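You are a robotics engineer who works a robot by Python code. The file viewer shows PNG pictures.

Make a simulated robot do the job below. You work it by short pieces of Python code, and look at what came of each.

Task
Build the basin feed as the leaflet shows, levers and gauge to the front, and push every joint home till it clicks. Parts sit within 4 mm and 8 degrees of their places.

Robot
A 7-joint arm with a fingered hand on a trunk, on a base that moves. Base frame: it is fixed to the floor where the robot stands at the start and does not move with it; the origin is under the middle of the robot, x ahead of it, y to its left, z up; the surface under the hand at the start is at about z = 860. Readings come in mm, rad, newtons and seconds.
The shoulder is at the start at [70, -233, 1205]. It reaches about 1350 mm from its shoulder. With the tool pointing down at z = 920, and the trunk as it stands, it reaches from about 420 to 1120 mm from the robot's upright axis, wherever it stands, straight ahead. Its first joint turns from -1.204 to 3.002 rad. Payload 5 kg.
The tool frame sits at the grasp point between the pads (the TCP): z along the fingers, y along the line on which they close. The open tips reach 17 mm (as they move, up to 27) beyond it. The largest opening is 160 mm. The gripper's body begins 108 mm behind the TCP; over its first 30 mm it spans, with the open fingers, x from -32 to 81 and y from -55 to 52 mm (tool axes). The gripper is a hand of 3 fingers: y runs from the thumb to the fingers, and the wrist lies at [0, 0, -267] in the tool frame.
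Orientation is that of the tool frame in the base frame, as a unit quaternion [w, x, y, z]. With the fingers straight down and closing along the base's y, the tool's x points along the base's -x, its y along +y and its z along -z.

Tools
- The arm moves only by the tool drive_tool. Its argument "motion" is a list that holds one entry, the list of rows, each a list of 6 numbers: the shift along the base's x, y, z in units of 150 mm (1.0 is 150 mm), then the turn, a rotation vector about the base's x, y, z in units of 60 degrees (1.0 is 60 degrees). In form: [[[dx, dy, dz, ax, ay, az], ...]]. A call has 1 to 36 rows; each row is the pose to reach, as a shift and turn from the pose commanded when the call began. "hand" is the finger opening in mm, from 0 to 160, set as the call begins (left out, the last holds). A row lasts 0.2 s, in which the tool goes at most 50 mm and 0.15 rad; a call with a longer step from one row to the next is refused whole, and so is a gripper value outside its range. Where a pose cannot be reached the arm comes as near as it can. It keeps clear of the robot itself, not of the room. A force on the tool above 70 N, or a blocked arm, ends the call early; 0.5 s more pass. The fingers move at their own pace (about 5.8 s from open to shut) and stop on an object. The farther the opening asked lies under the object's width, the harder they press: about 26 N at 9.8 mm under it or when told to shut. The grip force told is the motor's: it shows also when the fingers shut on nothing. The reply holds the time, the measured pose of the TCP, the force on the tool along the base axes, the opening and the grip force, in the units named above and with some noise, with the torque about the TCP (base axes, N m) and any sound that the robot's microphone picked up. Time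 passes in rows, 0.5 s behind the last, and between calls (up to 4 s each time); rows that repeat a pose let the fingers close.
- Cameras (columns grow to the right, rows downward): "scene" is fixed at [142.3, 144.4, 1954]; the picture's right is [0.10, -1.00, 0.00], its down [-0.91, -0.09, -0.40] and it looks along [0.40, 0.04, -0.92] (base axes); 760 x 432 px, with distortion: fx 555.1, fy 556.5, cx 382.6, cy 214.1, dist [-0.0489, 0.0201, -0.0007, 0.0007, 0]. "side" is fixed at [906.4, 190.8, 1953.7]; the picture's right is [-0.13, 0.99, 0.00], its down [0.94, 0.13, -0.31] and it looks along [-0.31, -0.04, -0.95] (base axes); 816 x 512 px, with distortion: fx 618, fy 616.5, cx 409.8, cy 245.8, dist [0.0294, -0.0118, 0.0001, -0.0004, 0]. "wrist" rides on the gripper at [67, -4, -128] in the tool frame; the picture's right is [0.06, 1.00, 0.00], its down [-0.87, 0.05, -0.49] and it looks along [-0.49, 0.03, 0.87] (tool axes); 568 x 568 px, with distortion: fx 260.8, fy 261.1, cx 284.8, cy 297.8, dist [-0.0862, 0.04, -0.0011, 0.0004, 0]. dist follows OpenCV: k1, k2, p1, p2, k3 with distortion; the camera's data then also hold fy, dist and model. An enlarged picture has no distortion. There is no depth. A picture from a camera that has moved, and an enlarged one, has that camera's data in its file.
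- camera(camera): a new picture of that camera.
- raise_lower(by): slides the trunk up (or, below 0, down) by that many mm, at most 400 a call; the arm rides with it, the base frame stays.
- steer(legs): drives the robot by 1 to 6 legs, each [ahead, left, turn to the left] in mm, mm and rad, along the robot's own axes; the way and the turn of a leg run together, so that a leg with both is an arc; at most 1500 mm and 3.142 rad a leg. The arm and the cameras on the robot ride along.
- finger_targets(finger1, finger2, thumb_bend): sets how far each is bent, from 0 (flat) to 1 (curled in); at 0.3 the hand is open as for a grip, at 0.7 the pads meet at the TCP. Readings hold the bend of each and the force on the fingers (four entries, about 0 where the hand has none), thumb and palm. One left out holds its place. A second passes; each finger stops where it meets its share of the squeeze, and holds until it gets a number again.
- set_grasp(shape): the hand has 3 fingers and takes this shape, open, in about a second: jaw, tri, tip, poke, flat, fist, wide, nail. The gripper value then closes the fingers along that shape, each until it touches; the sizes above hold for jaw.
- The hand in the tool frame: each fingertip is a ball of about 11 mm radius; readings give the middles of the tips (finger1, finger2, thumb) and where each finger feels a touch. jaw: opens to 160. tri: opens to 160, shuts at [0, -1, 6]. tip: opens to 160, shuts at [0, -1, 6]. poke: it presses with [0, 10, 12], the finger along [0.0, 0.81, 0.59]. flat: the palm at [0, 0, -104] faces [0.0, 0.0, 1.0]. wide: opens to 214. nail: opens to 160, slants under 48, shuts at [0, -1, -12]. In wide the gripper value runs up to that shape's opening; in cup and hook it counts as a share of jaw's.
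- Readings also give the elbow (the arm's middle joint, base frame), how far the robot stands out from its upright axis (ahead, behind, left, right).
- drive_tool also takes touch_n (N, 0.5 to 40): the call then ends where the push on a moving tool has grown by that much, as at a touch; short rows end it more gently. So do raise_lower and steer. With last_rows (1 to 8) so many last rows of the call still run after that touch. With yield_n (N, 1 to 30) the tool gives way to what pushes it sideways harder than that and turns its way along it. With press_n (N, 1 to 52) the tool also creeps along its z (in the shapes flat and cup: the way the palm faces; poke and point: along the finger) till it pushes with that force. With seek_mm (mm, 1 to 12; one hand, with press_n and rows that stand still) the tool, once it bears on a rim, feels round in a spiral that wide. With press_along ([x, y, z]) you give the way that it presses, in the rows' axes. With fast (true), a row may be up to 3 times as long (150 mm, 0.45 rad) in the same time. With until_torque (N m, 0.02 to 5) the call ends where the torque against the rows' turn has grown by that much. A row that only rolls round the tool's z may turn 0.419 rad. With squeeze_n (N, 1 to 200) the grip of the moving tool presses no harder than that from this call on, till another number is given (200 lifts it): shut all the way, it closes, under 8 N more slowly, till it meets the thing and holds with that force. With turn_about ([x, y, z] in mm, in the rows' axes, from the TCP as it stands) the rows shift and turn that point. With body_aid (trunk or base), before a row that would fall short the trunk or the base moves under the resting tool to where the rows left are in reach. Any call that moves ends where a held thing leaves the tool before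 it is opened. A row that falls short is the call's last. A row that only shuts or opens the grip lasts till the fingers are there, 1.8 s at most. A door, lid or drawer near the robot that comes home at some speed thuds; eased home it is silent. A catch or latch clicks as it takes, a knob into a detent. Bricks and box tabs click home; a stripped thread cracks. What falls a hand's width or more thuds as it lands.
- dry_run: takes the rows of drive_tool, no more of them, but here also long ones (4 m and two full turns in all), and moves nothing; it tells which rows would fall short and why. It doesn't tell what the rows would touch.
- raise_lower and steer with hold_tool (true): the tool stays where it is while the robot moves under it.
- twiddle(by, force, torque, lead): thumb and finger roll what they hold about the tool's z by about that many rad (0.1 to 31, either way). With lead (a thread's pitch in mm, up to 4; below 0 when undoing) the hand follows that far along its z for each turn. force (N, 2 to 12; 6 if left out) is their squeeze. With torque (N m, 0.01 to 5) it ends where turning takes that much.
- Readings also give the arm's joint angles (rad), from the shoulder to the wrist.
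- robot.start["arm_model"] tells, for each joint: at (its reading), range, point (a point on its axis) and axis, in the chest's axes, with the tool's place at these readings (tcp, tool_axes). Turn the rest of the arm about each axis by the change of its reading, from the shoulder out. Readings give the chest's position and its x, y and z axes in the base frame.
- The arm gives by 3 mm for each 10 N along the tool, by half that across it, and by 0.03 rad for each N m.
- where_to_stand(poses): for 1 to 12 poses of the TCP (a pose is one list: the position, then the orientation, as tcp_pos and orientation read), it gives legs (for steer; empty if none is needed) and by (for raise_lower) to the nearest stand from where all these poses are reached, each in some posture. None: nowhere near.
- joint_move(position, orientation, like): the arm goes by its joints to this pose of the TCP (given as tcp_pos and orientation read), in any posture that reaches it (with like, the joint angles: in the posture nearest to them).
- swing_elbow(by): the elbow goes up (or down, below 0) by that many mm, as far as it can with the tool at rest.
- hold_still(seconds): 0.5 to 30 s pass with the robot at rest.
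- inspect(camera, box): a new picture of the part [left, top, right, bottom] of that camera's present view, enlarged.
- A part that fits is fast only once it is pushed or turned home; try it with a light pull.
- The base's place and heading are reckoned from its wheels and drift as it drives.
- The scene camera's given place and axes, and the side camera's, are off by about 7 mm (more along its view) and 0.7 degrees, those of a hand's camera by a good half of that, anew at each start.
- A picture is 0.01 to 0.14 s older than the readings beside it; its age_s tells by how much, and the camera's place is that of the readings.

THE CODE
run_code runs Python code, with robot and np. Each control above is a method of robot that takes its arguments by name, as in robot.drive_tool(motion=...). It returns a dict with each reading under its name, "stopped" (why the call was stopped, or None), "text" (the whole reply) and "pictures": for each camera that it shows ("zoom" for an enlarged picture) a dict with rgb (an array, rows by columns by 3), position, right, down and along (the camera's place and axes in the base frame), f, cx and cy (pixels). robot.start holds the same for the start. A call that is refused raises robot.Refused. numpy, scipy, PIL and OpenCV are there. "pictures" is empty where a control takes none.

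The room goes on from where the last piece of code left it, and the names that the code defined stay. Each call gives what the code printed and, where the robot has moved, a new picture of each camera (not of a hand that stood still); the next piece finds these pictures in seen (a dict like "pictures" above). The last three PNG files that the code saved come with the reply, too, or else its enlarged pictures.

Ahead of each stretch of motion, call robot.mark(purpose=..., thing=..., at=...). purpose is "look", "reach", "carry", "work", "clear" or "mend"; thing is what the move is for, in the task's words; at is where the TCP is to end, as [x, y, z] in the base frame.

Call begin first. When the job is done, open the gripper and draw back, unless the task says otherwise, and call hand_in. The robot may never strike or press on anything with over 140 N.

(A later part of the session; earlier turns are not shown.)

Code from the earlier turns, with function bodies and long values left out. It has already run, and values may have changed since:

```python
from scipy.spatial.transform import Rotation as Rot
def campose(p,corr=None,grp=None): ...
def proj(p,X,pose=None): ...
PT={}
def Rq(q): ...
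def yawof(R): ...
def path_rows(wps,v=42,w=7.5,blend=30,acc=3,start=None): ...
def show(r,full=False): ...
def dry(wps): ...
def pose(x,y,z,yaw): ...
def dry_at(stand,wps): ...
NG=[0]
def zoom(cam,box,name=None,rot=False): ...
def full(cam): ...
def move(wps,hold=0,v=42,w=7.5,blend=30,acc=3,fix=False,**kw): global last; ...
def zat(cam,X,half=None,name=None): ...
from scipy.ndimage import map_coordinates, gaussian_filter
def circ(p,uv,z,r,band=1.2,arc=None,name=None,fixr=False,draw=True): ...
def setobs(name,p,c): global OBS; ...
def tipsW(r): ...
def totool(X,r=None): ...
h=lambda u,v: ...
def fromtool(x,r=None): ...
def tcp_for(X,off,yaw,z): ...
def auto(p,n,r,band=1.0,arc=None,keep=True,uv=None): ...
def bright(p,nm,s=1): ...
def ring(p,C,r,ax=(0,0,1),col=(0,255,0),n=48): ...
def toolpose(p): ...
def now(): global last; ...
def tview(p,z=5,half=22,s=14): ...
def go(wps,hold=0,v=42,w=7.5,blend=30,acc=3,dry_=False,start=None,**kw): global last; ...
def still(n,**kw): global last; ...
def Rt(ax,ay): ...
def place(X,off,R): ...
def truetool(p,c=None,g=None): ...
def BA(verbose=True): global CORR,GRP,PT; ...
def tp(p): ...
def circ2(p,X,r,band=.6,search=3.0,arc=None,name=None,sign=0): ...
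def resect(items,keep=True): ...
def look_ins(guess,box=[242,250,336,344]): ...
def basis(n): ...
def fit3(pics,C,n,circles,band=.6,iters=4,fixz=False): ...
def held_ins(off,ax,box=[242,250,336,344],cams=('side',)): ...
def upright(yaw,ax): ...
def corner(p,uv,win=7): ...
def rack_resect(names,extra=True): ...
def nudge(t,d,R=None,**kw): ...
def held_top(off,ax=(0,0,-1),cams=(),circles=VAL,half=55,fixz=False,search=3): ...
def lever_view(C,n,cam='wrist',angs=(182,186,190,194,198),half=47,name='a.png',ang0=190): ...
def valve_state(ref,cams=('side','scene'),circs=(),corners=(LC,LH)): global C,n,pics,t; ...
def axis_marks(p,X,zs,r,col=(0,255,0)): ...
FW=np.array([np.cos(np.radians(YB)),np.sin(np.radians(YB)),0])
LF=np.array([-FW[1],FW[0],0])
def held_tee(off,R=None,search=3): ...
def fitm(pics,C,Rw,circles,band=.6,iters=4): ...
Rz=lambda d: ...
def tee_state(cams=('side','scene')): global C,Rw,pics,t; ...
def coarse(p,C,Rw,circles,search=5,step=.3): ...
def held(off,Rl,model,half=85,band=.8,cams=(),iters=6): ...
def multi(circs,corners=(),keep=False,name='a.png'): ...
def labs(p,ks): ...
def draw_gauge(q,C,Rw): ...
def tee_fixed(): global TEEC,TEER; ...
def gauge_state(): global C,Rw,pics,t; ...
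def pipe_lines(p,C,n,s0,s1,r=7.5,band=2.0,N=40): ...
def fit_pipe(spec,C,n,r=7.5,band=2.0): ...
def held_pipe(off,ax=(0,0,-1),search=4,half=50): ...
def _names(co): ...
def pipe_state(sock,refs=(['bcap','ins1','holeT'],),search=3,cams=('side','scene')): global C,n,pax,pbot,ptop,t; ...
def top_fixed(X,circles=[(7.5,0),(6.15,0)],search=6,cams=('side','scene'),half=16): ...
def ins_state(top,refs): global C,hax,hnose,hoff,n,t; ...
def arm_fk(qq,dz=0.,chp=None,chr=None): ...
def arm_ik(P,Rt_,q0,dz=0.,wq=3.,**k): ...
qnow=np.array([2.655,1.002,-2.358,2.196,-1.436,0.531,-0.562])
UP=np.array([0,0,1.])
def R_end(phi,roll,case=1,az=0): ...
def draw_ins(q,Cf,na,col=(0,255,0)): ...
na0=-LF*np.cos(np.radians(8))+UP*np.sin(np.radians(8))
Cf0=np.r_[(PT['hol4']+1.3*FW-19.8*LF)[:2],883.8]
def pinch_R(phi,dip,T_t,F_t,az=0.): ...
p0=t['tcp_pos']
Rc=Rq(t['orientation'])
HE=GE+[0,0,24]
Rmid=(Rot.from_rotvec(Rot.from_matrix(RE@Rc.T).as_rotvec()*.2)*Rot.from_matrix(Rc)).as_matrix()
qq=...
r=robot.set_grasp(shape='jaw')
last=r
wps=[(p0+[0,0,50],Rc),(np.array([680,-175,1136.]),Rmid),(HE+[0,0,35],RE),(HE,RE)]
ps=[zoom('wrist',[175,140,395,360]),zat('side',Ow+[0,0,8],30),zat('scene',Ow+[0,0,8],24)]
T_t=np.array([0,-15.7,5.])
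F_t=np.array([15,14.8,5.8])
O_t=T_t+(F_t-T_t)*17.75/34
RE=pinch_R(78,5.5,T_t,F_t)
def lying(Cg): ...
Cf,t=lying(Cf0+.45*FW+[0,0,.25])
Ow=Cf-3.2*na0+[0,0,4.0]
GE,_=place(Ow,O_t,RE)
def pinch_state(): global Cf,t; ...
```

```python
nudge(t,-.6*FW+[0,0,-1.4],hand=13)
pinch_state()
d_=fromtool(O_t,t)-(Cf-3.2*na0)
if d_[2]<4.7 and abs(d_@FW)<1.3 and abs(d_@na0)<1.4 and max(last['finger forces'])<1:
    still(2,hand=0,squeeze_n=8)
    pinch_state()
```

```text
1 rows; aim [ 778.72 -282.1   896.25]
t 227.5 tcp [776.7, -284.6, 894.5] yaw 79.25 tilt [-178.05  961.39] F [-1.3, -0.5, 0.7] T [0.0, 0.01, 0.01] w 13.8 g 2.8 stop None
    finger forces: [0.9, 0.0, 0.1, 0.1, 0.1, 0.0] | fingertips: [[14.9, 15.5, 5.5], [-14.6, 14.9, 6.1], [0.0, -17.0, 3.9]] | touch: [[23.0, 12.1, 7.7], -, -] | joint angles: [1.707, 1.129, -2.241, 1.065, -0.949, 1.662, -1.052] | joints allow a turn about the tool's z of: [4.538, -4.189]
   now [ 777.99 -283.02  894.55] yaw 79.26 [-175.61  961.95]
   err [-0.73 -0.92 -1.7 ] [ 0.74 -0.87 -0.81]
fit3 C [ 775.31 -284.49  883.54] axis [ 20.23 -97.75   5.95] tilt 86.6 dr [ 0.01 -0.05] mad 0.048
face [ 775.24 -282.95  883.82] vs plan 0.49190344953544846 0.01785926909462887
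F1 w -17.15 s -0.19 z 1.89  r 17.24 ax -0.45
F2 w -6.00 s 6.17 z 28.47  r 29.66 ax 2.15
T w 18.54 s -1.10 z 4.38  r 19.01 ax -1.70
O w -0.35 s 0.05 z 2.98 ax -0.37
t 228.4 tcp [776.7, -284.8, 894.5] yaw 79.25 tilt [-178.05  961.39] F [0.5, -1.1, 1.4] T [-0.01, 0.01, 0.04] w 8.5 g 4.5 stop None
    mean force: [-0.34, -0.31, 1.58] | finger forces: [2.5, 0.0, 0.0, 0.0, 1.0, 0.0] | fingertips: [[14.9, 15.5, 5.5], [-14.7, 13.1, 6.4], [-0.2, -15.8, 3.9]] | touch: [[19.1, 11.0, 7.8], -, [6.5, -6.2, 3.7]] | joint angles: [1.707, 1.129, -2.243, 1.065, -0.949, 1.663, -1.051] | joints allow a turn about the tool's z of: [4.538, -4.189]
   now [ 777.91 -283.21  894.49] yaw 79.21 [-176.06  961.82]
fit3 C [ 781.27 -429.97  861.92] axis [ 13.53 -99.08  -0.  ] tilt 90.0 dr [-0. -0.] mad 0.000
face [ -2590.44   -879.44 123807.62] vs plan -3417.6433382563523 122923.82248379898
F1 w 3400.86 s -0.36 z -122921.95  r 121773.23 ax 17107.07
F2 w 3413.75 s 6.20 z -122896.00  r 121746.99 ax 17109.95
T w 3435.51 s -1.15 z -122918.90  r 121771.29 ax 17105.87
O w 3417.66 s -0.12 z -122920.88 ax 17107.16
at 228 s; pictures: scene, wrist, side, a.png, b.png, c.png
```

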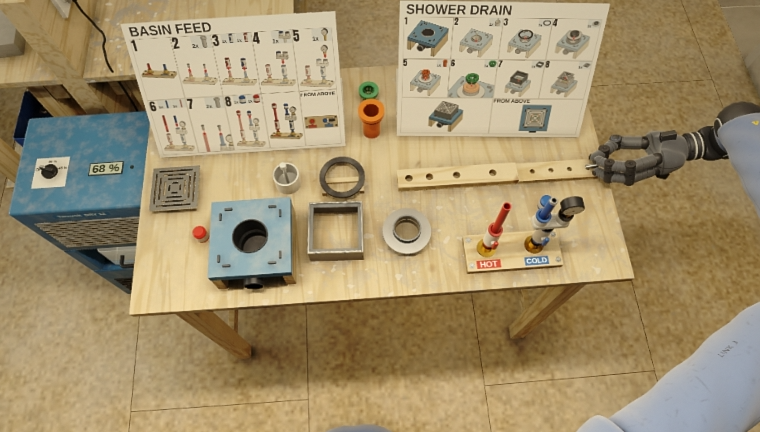

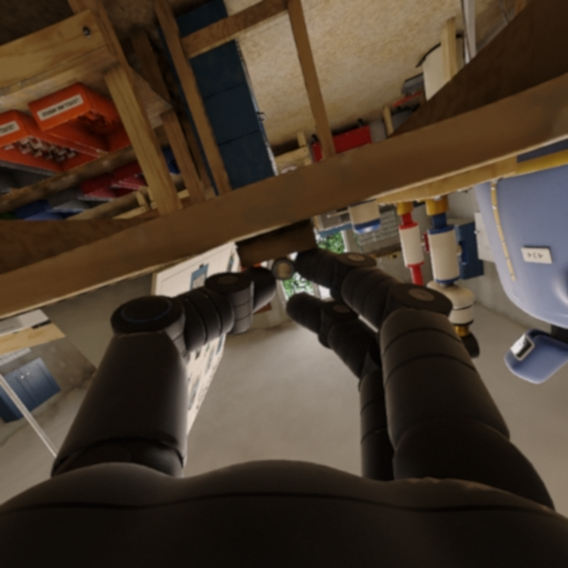

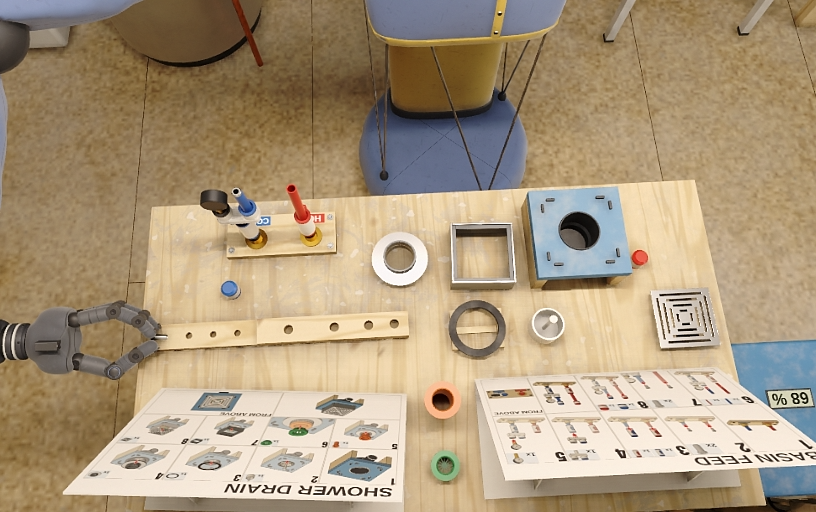

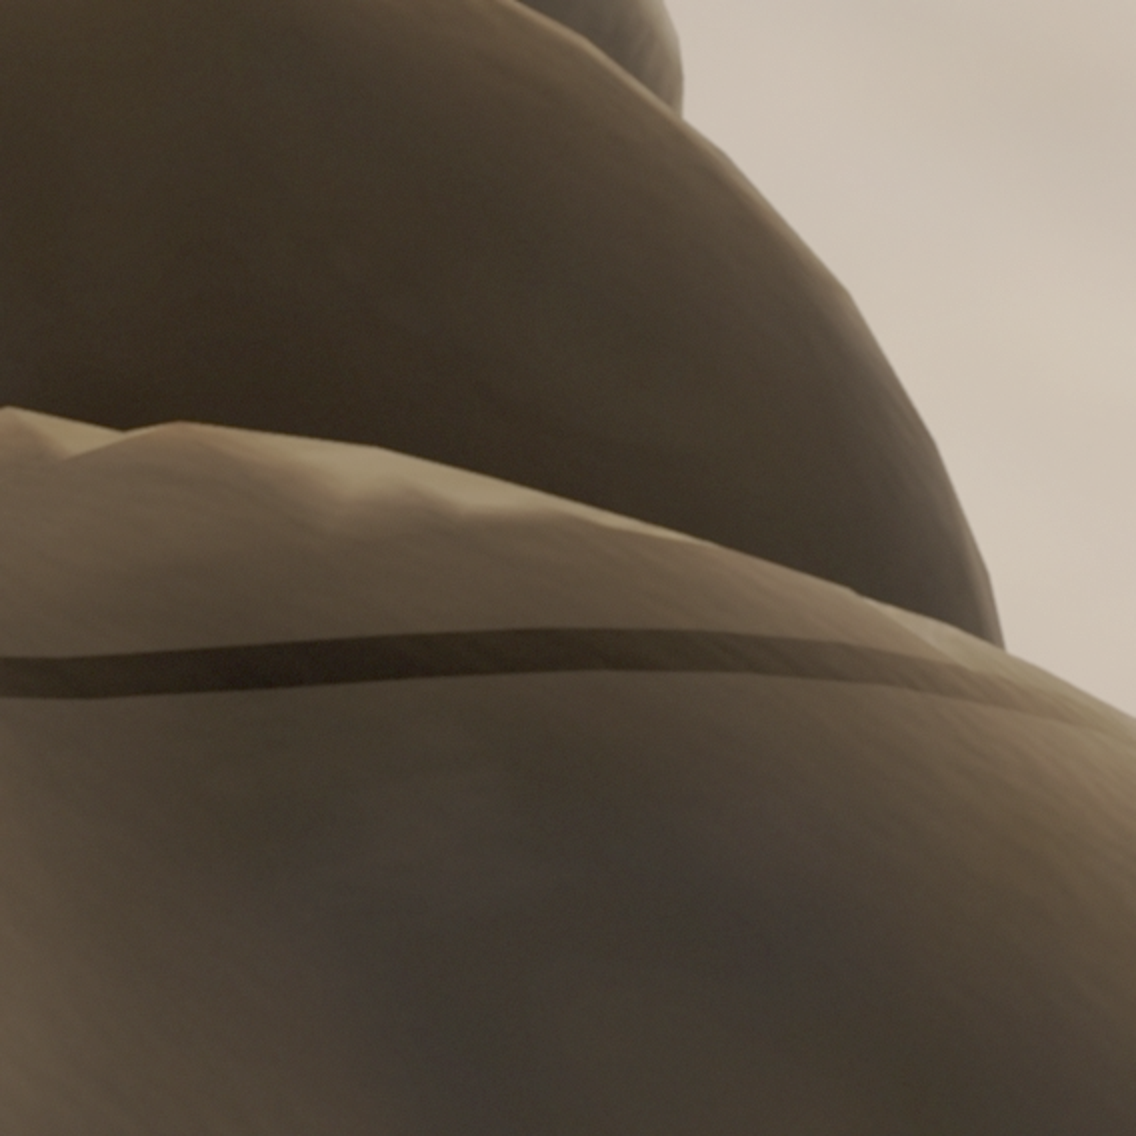

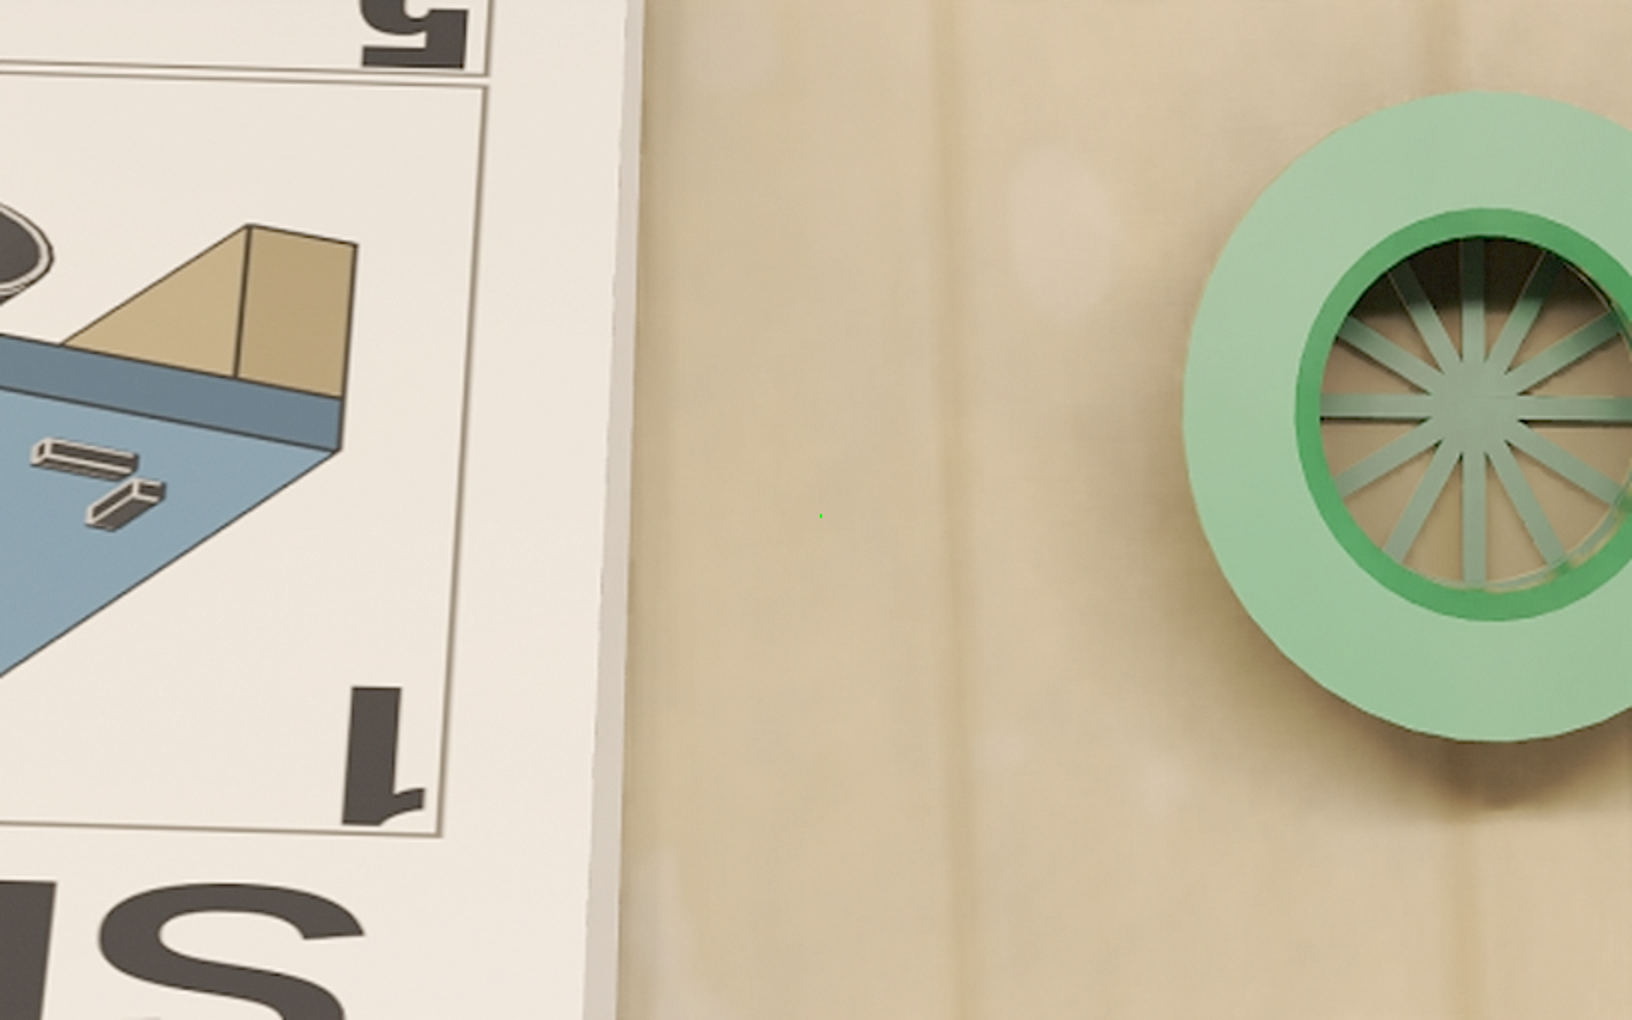

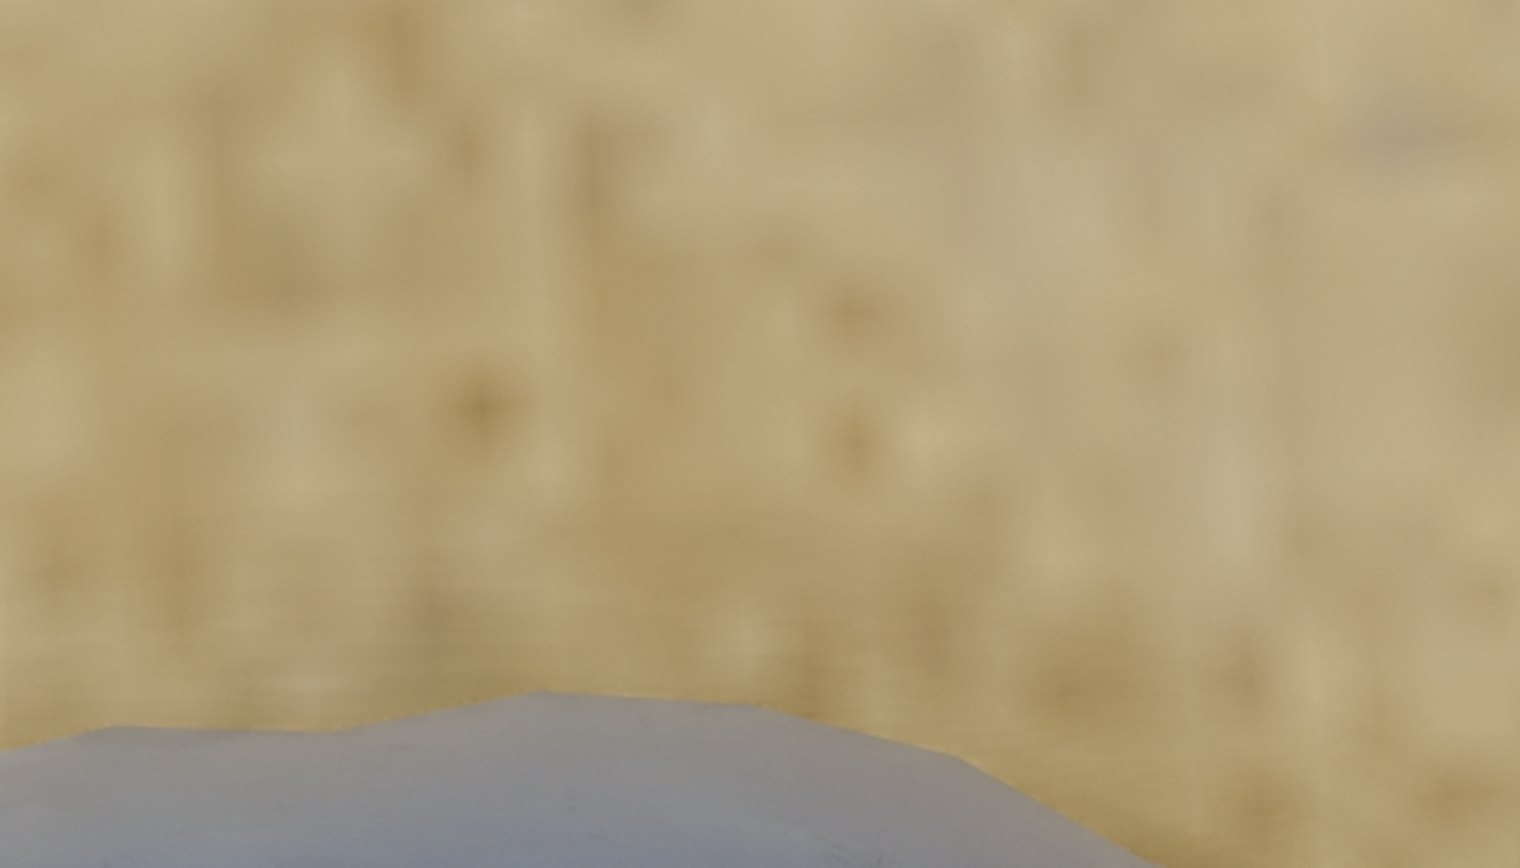

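```python
def face_fit(q,Cg,nn,search=3.,rr=4.25):
    im=q.setdefault('sm',np.stack([gaussian_filter(q['rgb'][...,c].astype(float),0.8) for c in range(3)])).mean(0)
    a_,b_,nn=basis(np.array(nn,float));th=np.linspace(0,2*np.pi,48,endpoint=False);U_=np.outer(np.cos(th),a_)+np.outer(np.sin(th),b_)
    for sr,stp in ((search,.2),(.3,.03)):
        s_=np.arange(-sr,sr+.001,stp);g1,g2=[x.ravel() for x in np.meshgrid(s_,s_)];D_=Cg+np.outer(g1,a_)+np.outer(g2,b_)
        def samp(r_):
            uv=proj(q,D_[:,None]+U_[None]*r_);return map_coordinates(im,[uv[...,1],uv[...,0]],order=1,mode='nearest')
        Cg=D_[np.sqrt(np.abs(samp(rr+.22)-samp(rr-.22))).sum(1).argmax()]
    return Cg
def lying(Cg):
    q=zat('wrist',Cg,47);Cq=face_fit(q,Cg,na0);tt=tp(q);print('face',Cq,'tool',totool(Cq,tt));return Cq,tt
Cf=np.array([775.24,-282.95,883.82])
r=robot.camera(camera='wrist');print(r['text'])
pinch_state()
```

```text
taken
face [ 774.14 -283.14  883.88] tool [10.87 -0.24  2.95]
F1 w -16.15 s -0.37 z 1.79  r 16.24 ax -0.61
F2 w -3.26 s 6.19 z 27.75  r 28.52 ax 2.27
T w 18.49 s -1.15 z 4.85  r 19.07 ax -1.82
O w 0.65 s -0.13 z 2.86 ax -0.53
at 228 s; pictures: a.png, b.png, c.png
```

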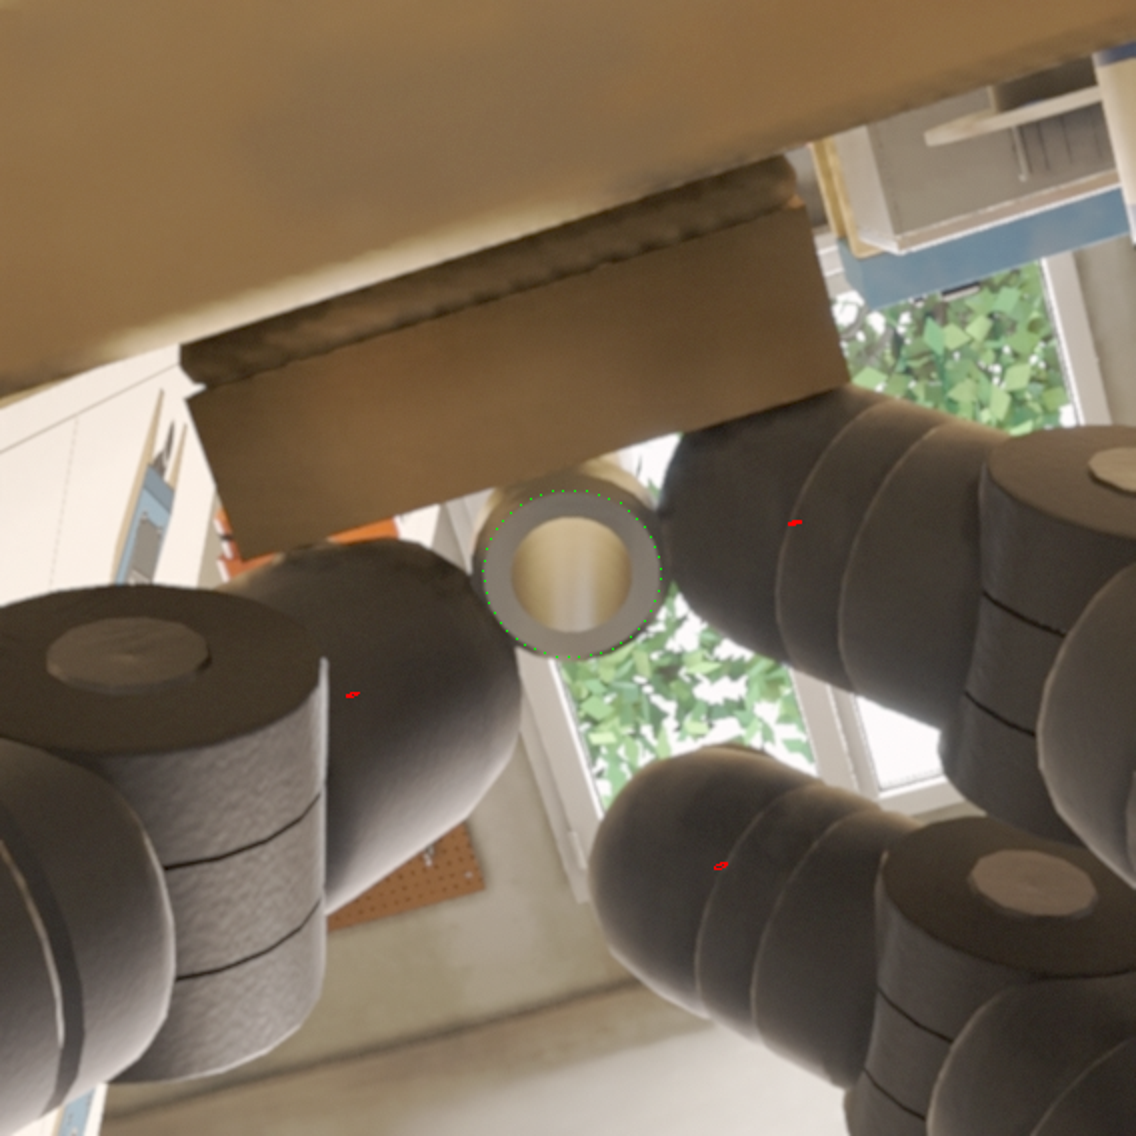

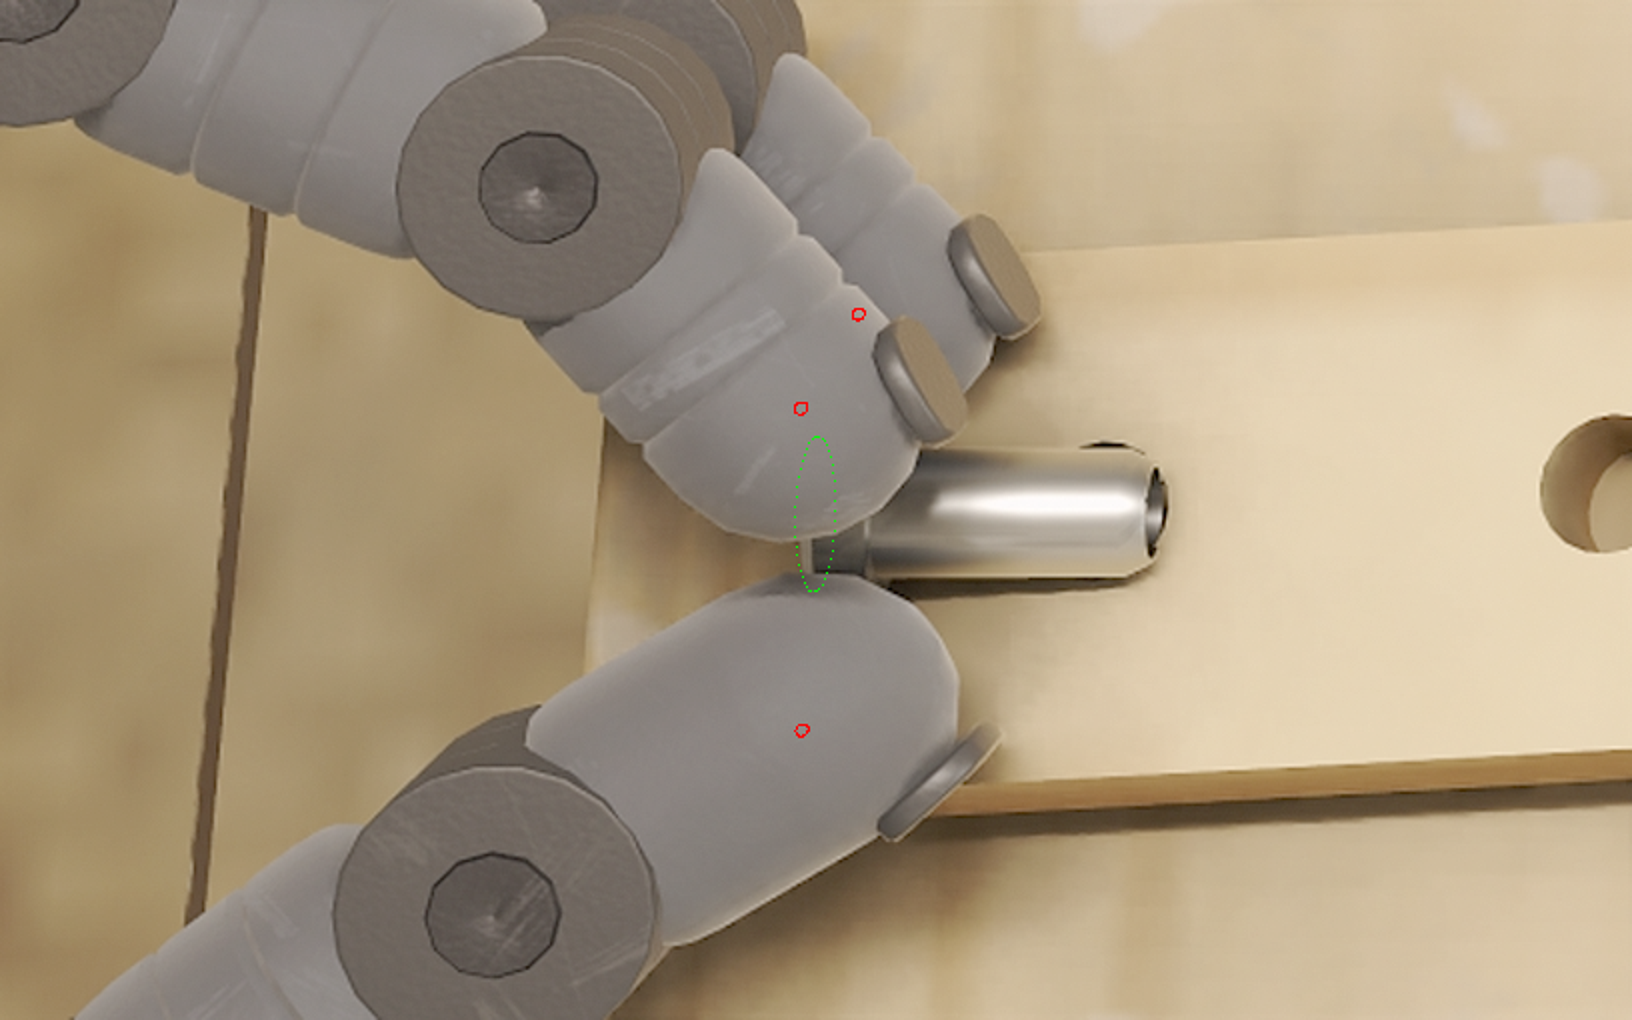

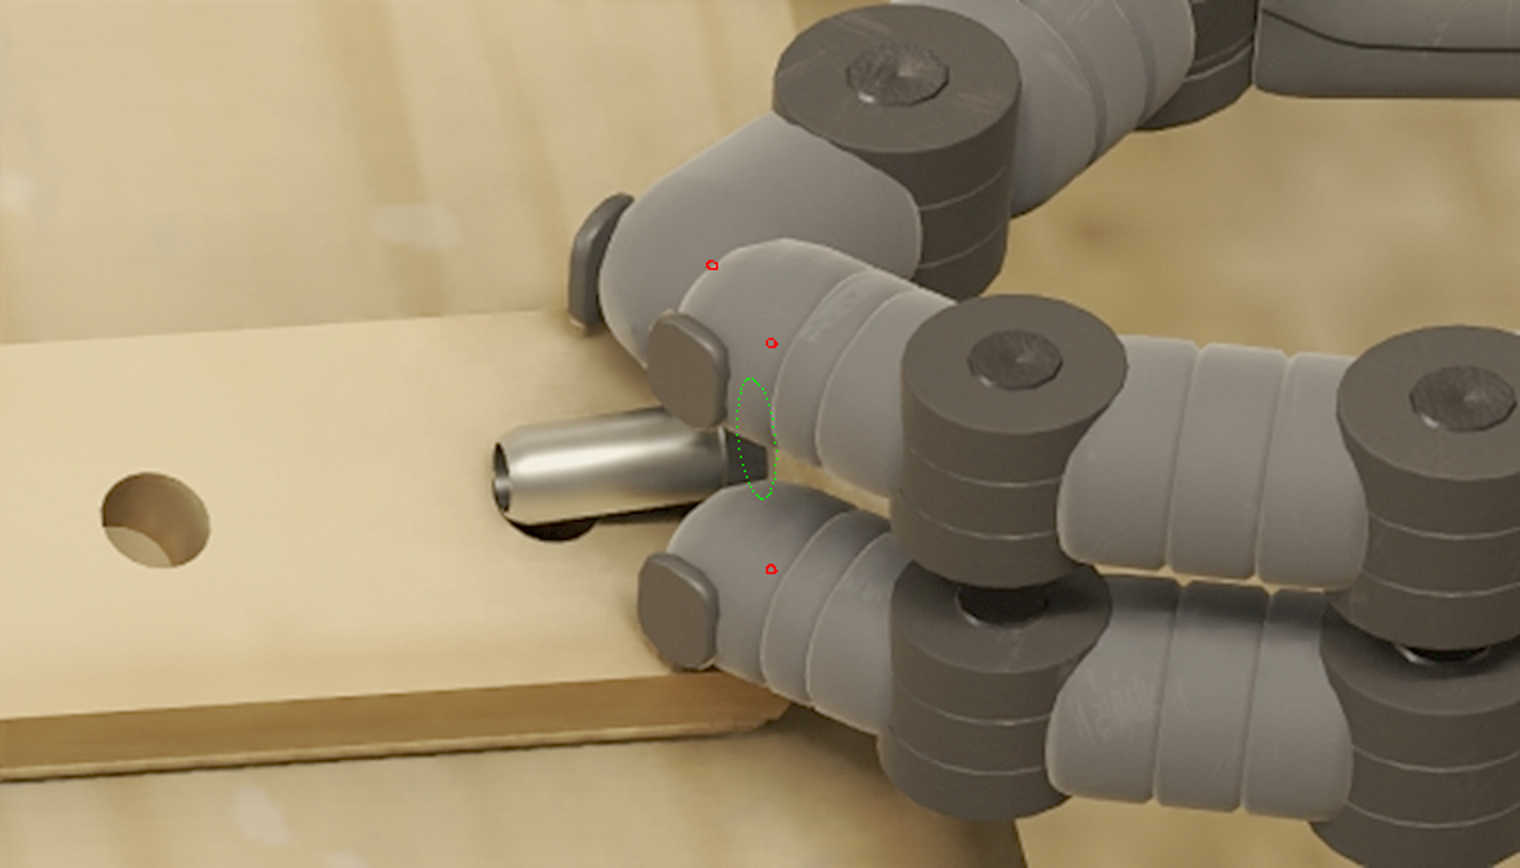

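```python
ft_face=totool(Cf,t);ft_ax=na0@Rq(t['orientation'])
rows=[[0,0,z_/150,0,0,0] for z_ in (0,0,.5,1.5,2.5,3.5,4.5,4.5)]
r=robot.drive_tool(motion=[rows]);last=r;NG[0]+=1;show(r);t=now()
Cf=fromtool(ft_face,t)
pinch_state()
```

```text
t 230.4 tcp [776.6, -284.7, 899.5] yaw 79.25 tilt [-176.74  961.8 ] F [0.6, -0.7, -0.4] T [-0.04, -0.01, 0.0] w 6.7 g 3.6 stop None
    finger forces: [2.4, 0.0, 0.1, 0.0, 2.3, 0.1] | fingertips: [[15.1, 14.3, 6.3], [-15.4, 10.2, 4.8], [-0.2, -14.1, 4.1]] | touch: [[13.2, 5.6, 6.0], -, [6.7, -6.0, 5.1]] | joint angles: [1.717, 1.131, -2.246, 1.068, -0.949, 1.662, -1.045] | joints allow a turn about the tool's z of: [4.538, -4.189]
   now [ 777.98 -283.    900.56] yaw 79.28 [-176.58  961.64]
face [ 774.42 -283.09  888.61] tool [12.05 -0.88  3.05]
F1 w -15.28 s 0.47 z 2.33  r 15.46 ax 0.14
F2 w -0.49 s 4.75 z 29.02  r 29.40 ax 0.67
T w 16.73 s -0.64 z 6.74  r 17.98 ax -1.57
O w 0.47 s 0.06 z 4.19 ax -0.52
at 230 s; pictures: scene, wrist, side, a.png, b.png, c.png
```

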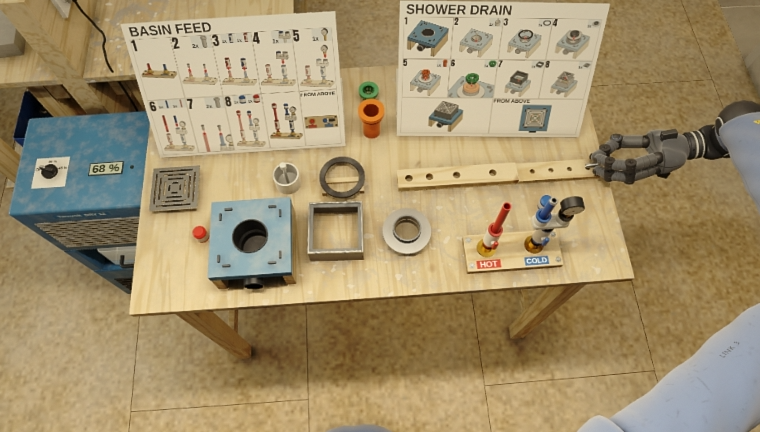

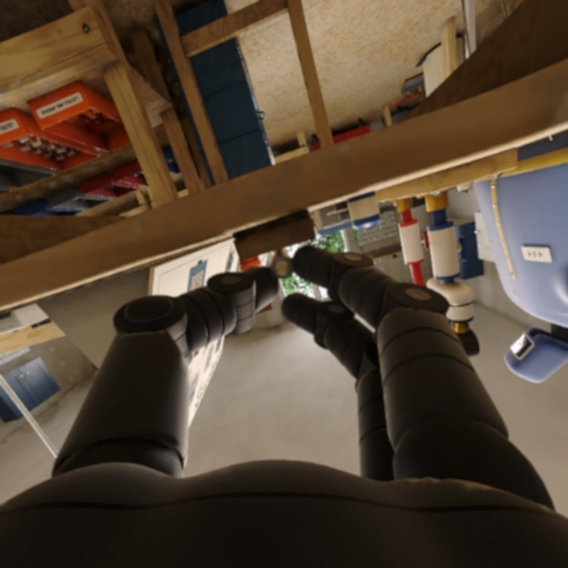

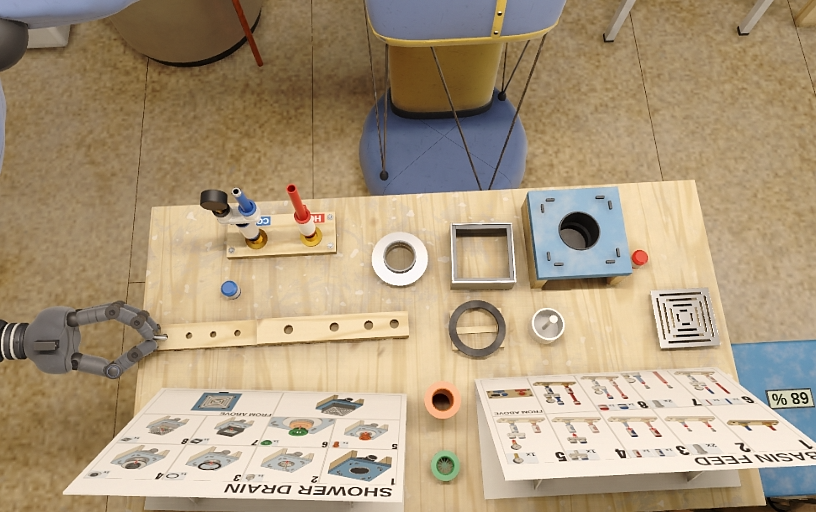

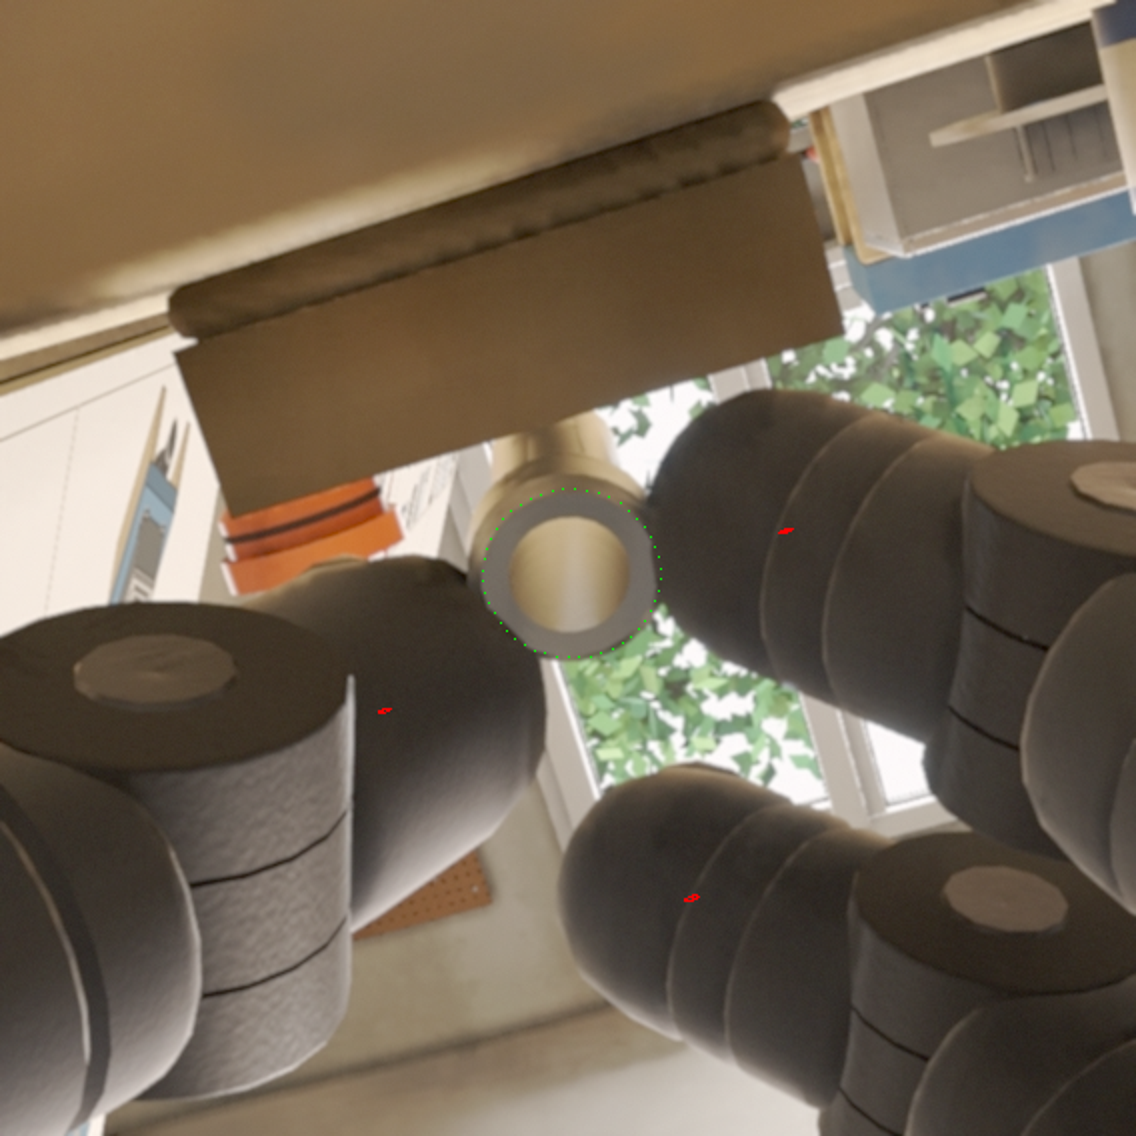

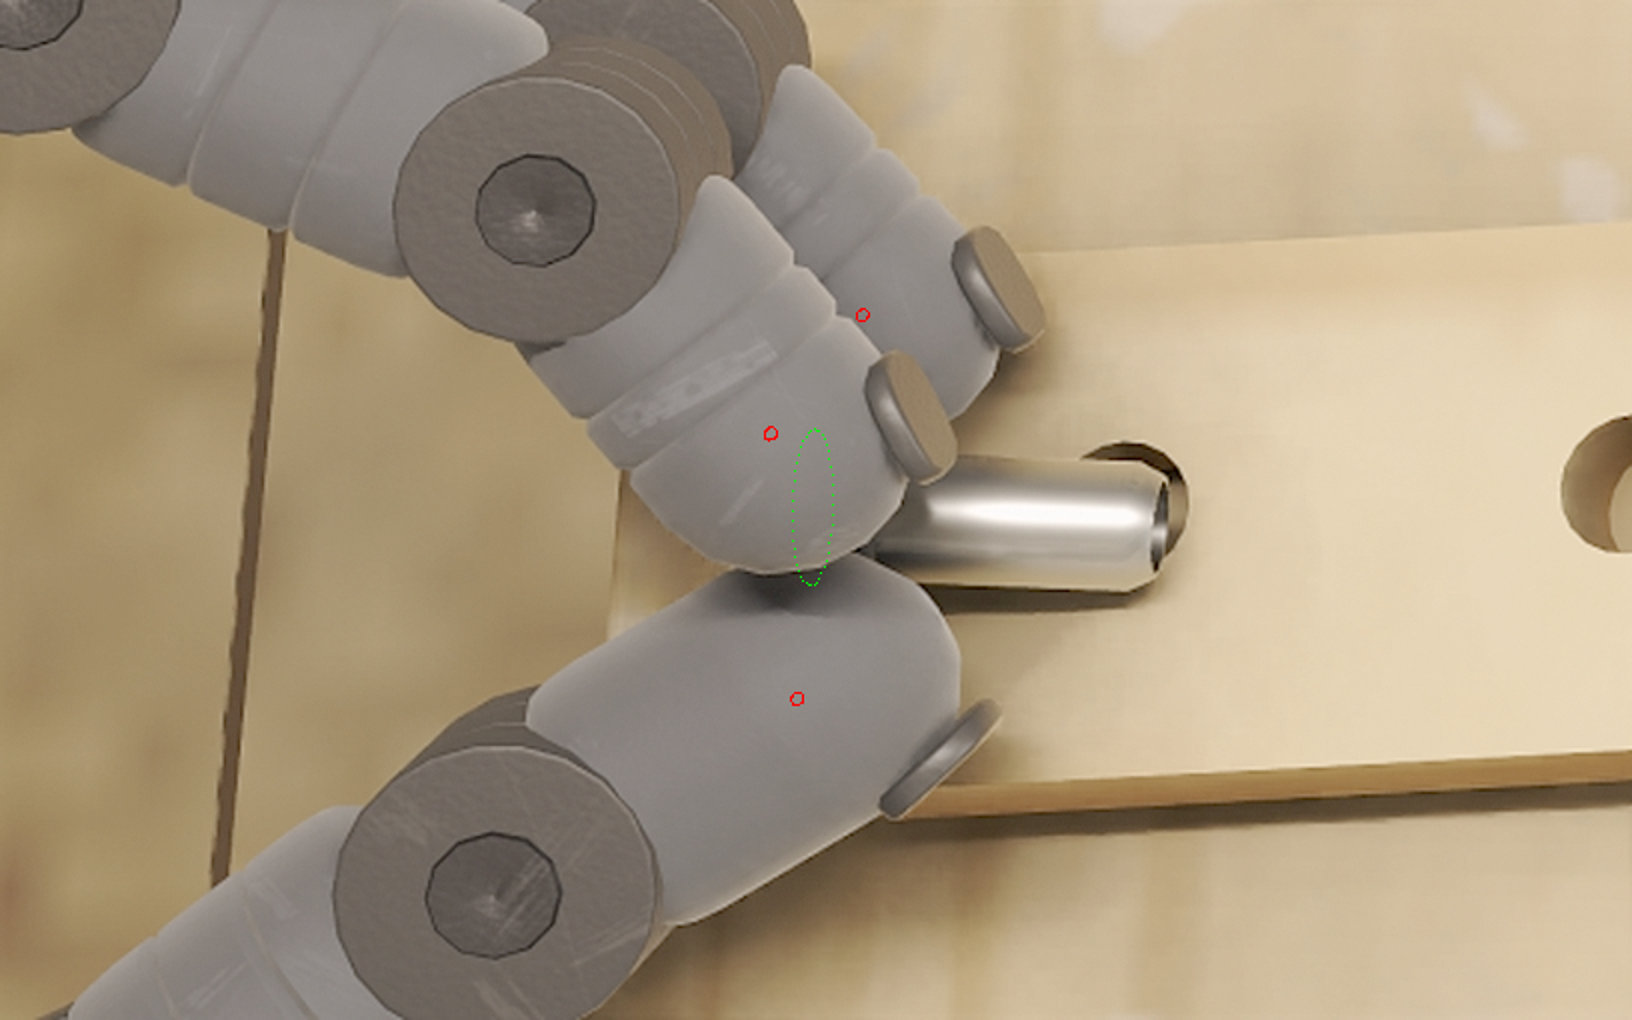

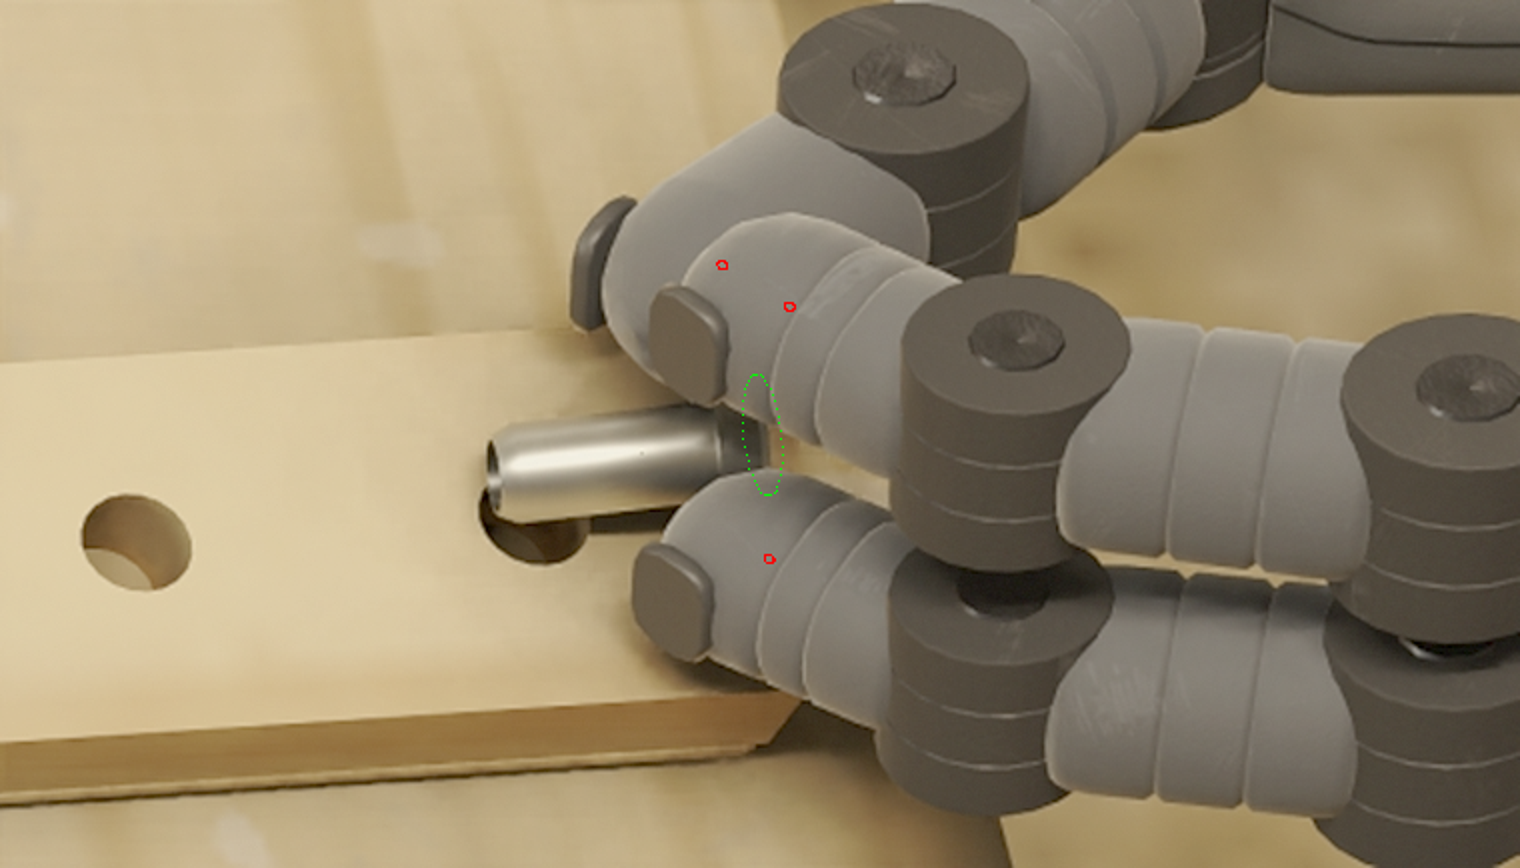

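```python
ft_face=totool(Cf,t)
rows=[[0,0,z_/150,0,0,0] for z_ in np.linspace(.4,3,7)]
r=robot.drive_tool(motion=[rows],squeeze_n=4);last=r;NG[0]+=1;show(r);t=now()
Cf=fromtool(ft_face,t)
pinch_state()
```

```text
t 231.9 tcp [778.8, -285.0, 902.6] yaw 79.25 tilt [-175.94  961.65] F [0.0, 0.3, -0.5] T [-0.02, -0.02, -0.04] w 6.4 g 3.2 stop None
    finger forces: [2.1, 0.0, 0.0, 0.0, 2.1, 0.1] | fingertips: [[15.1, 14.3, 6.3], [-15.3, 11.2, 5.9], [-0.2, -14.1, 4.1]] | touch: [[13.2, 5.1, 5.9], -, [6.9, -6.0, 5.1]] | joint angles: [1.728, 1.133, -2.253, 1.07, -0.948, 1.663, -1.042] | joints allow a turn about the tool's z of: [4.363, -4.189]
   now [ 778.88 -283.7   903.37] yaw 79.11 [-176.55  961.77]
face [ 775.57 -283.75  891.3 ] tool [12.08 -1.2   3.06]
F1 w -15.56 s 0.49 z 2.52  r 15.77 ax 0.14
F2 w -1.67 s 5.88 z 29.20  r 29.78 ax 1.76
T w 16.46 s -0.63 z 6.83  r 17.77 ax -1.58
O w 0.20 s 0.08 z 4.33 ax -0.53
at 232 s; pictures: scene, wrist, side, a.png, b.png, c.png
```

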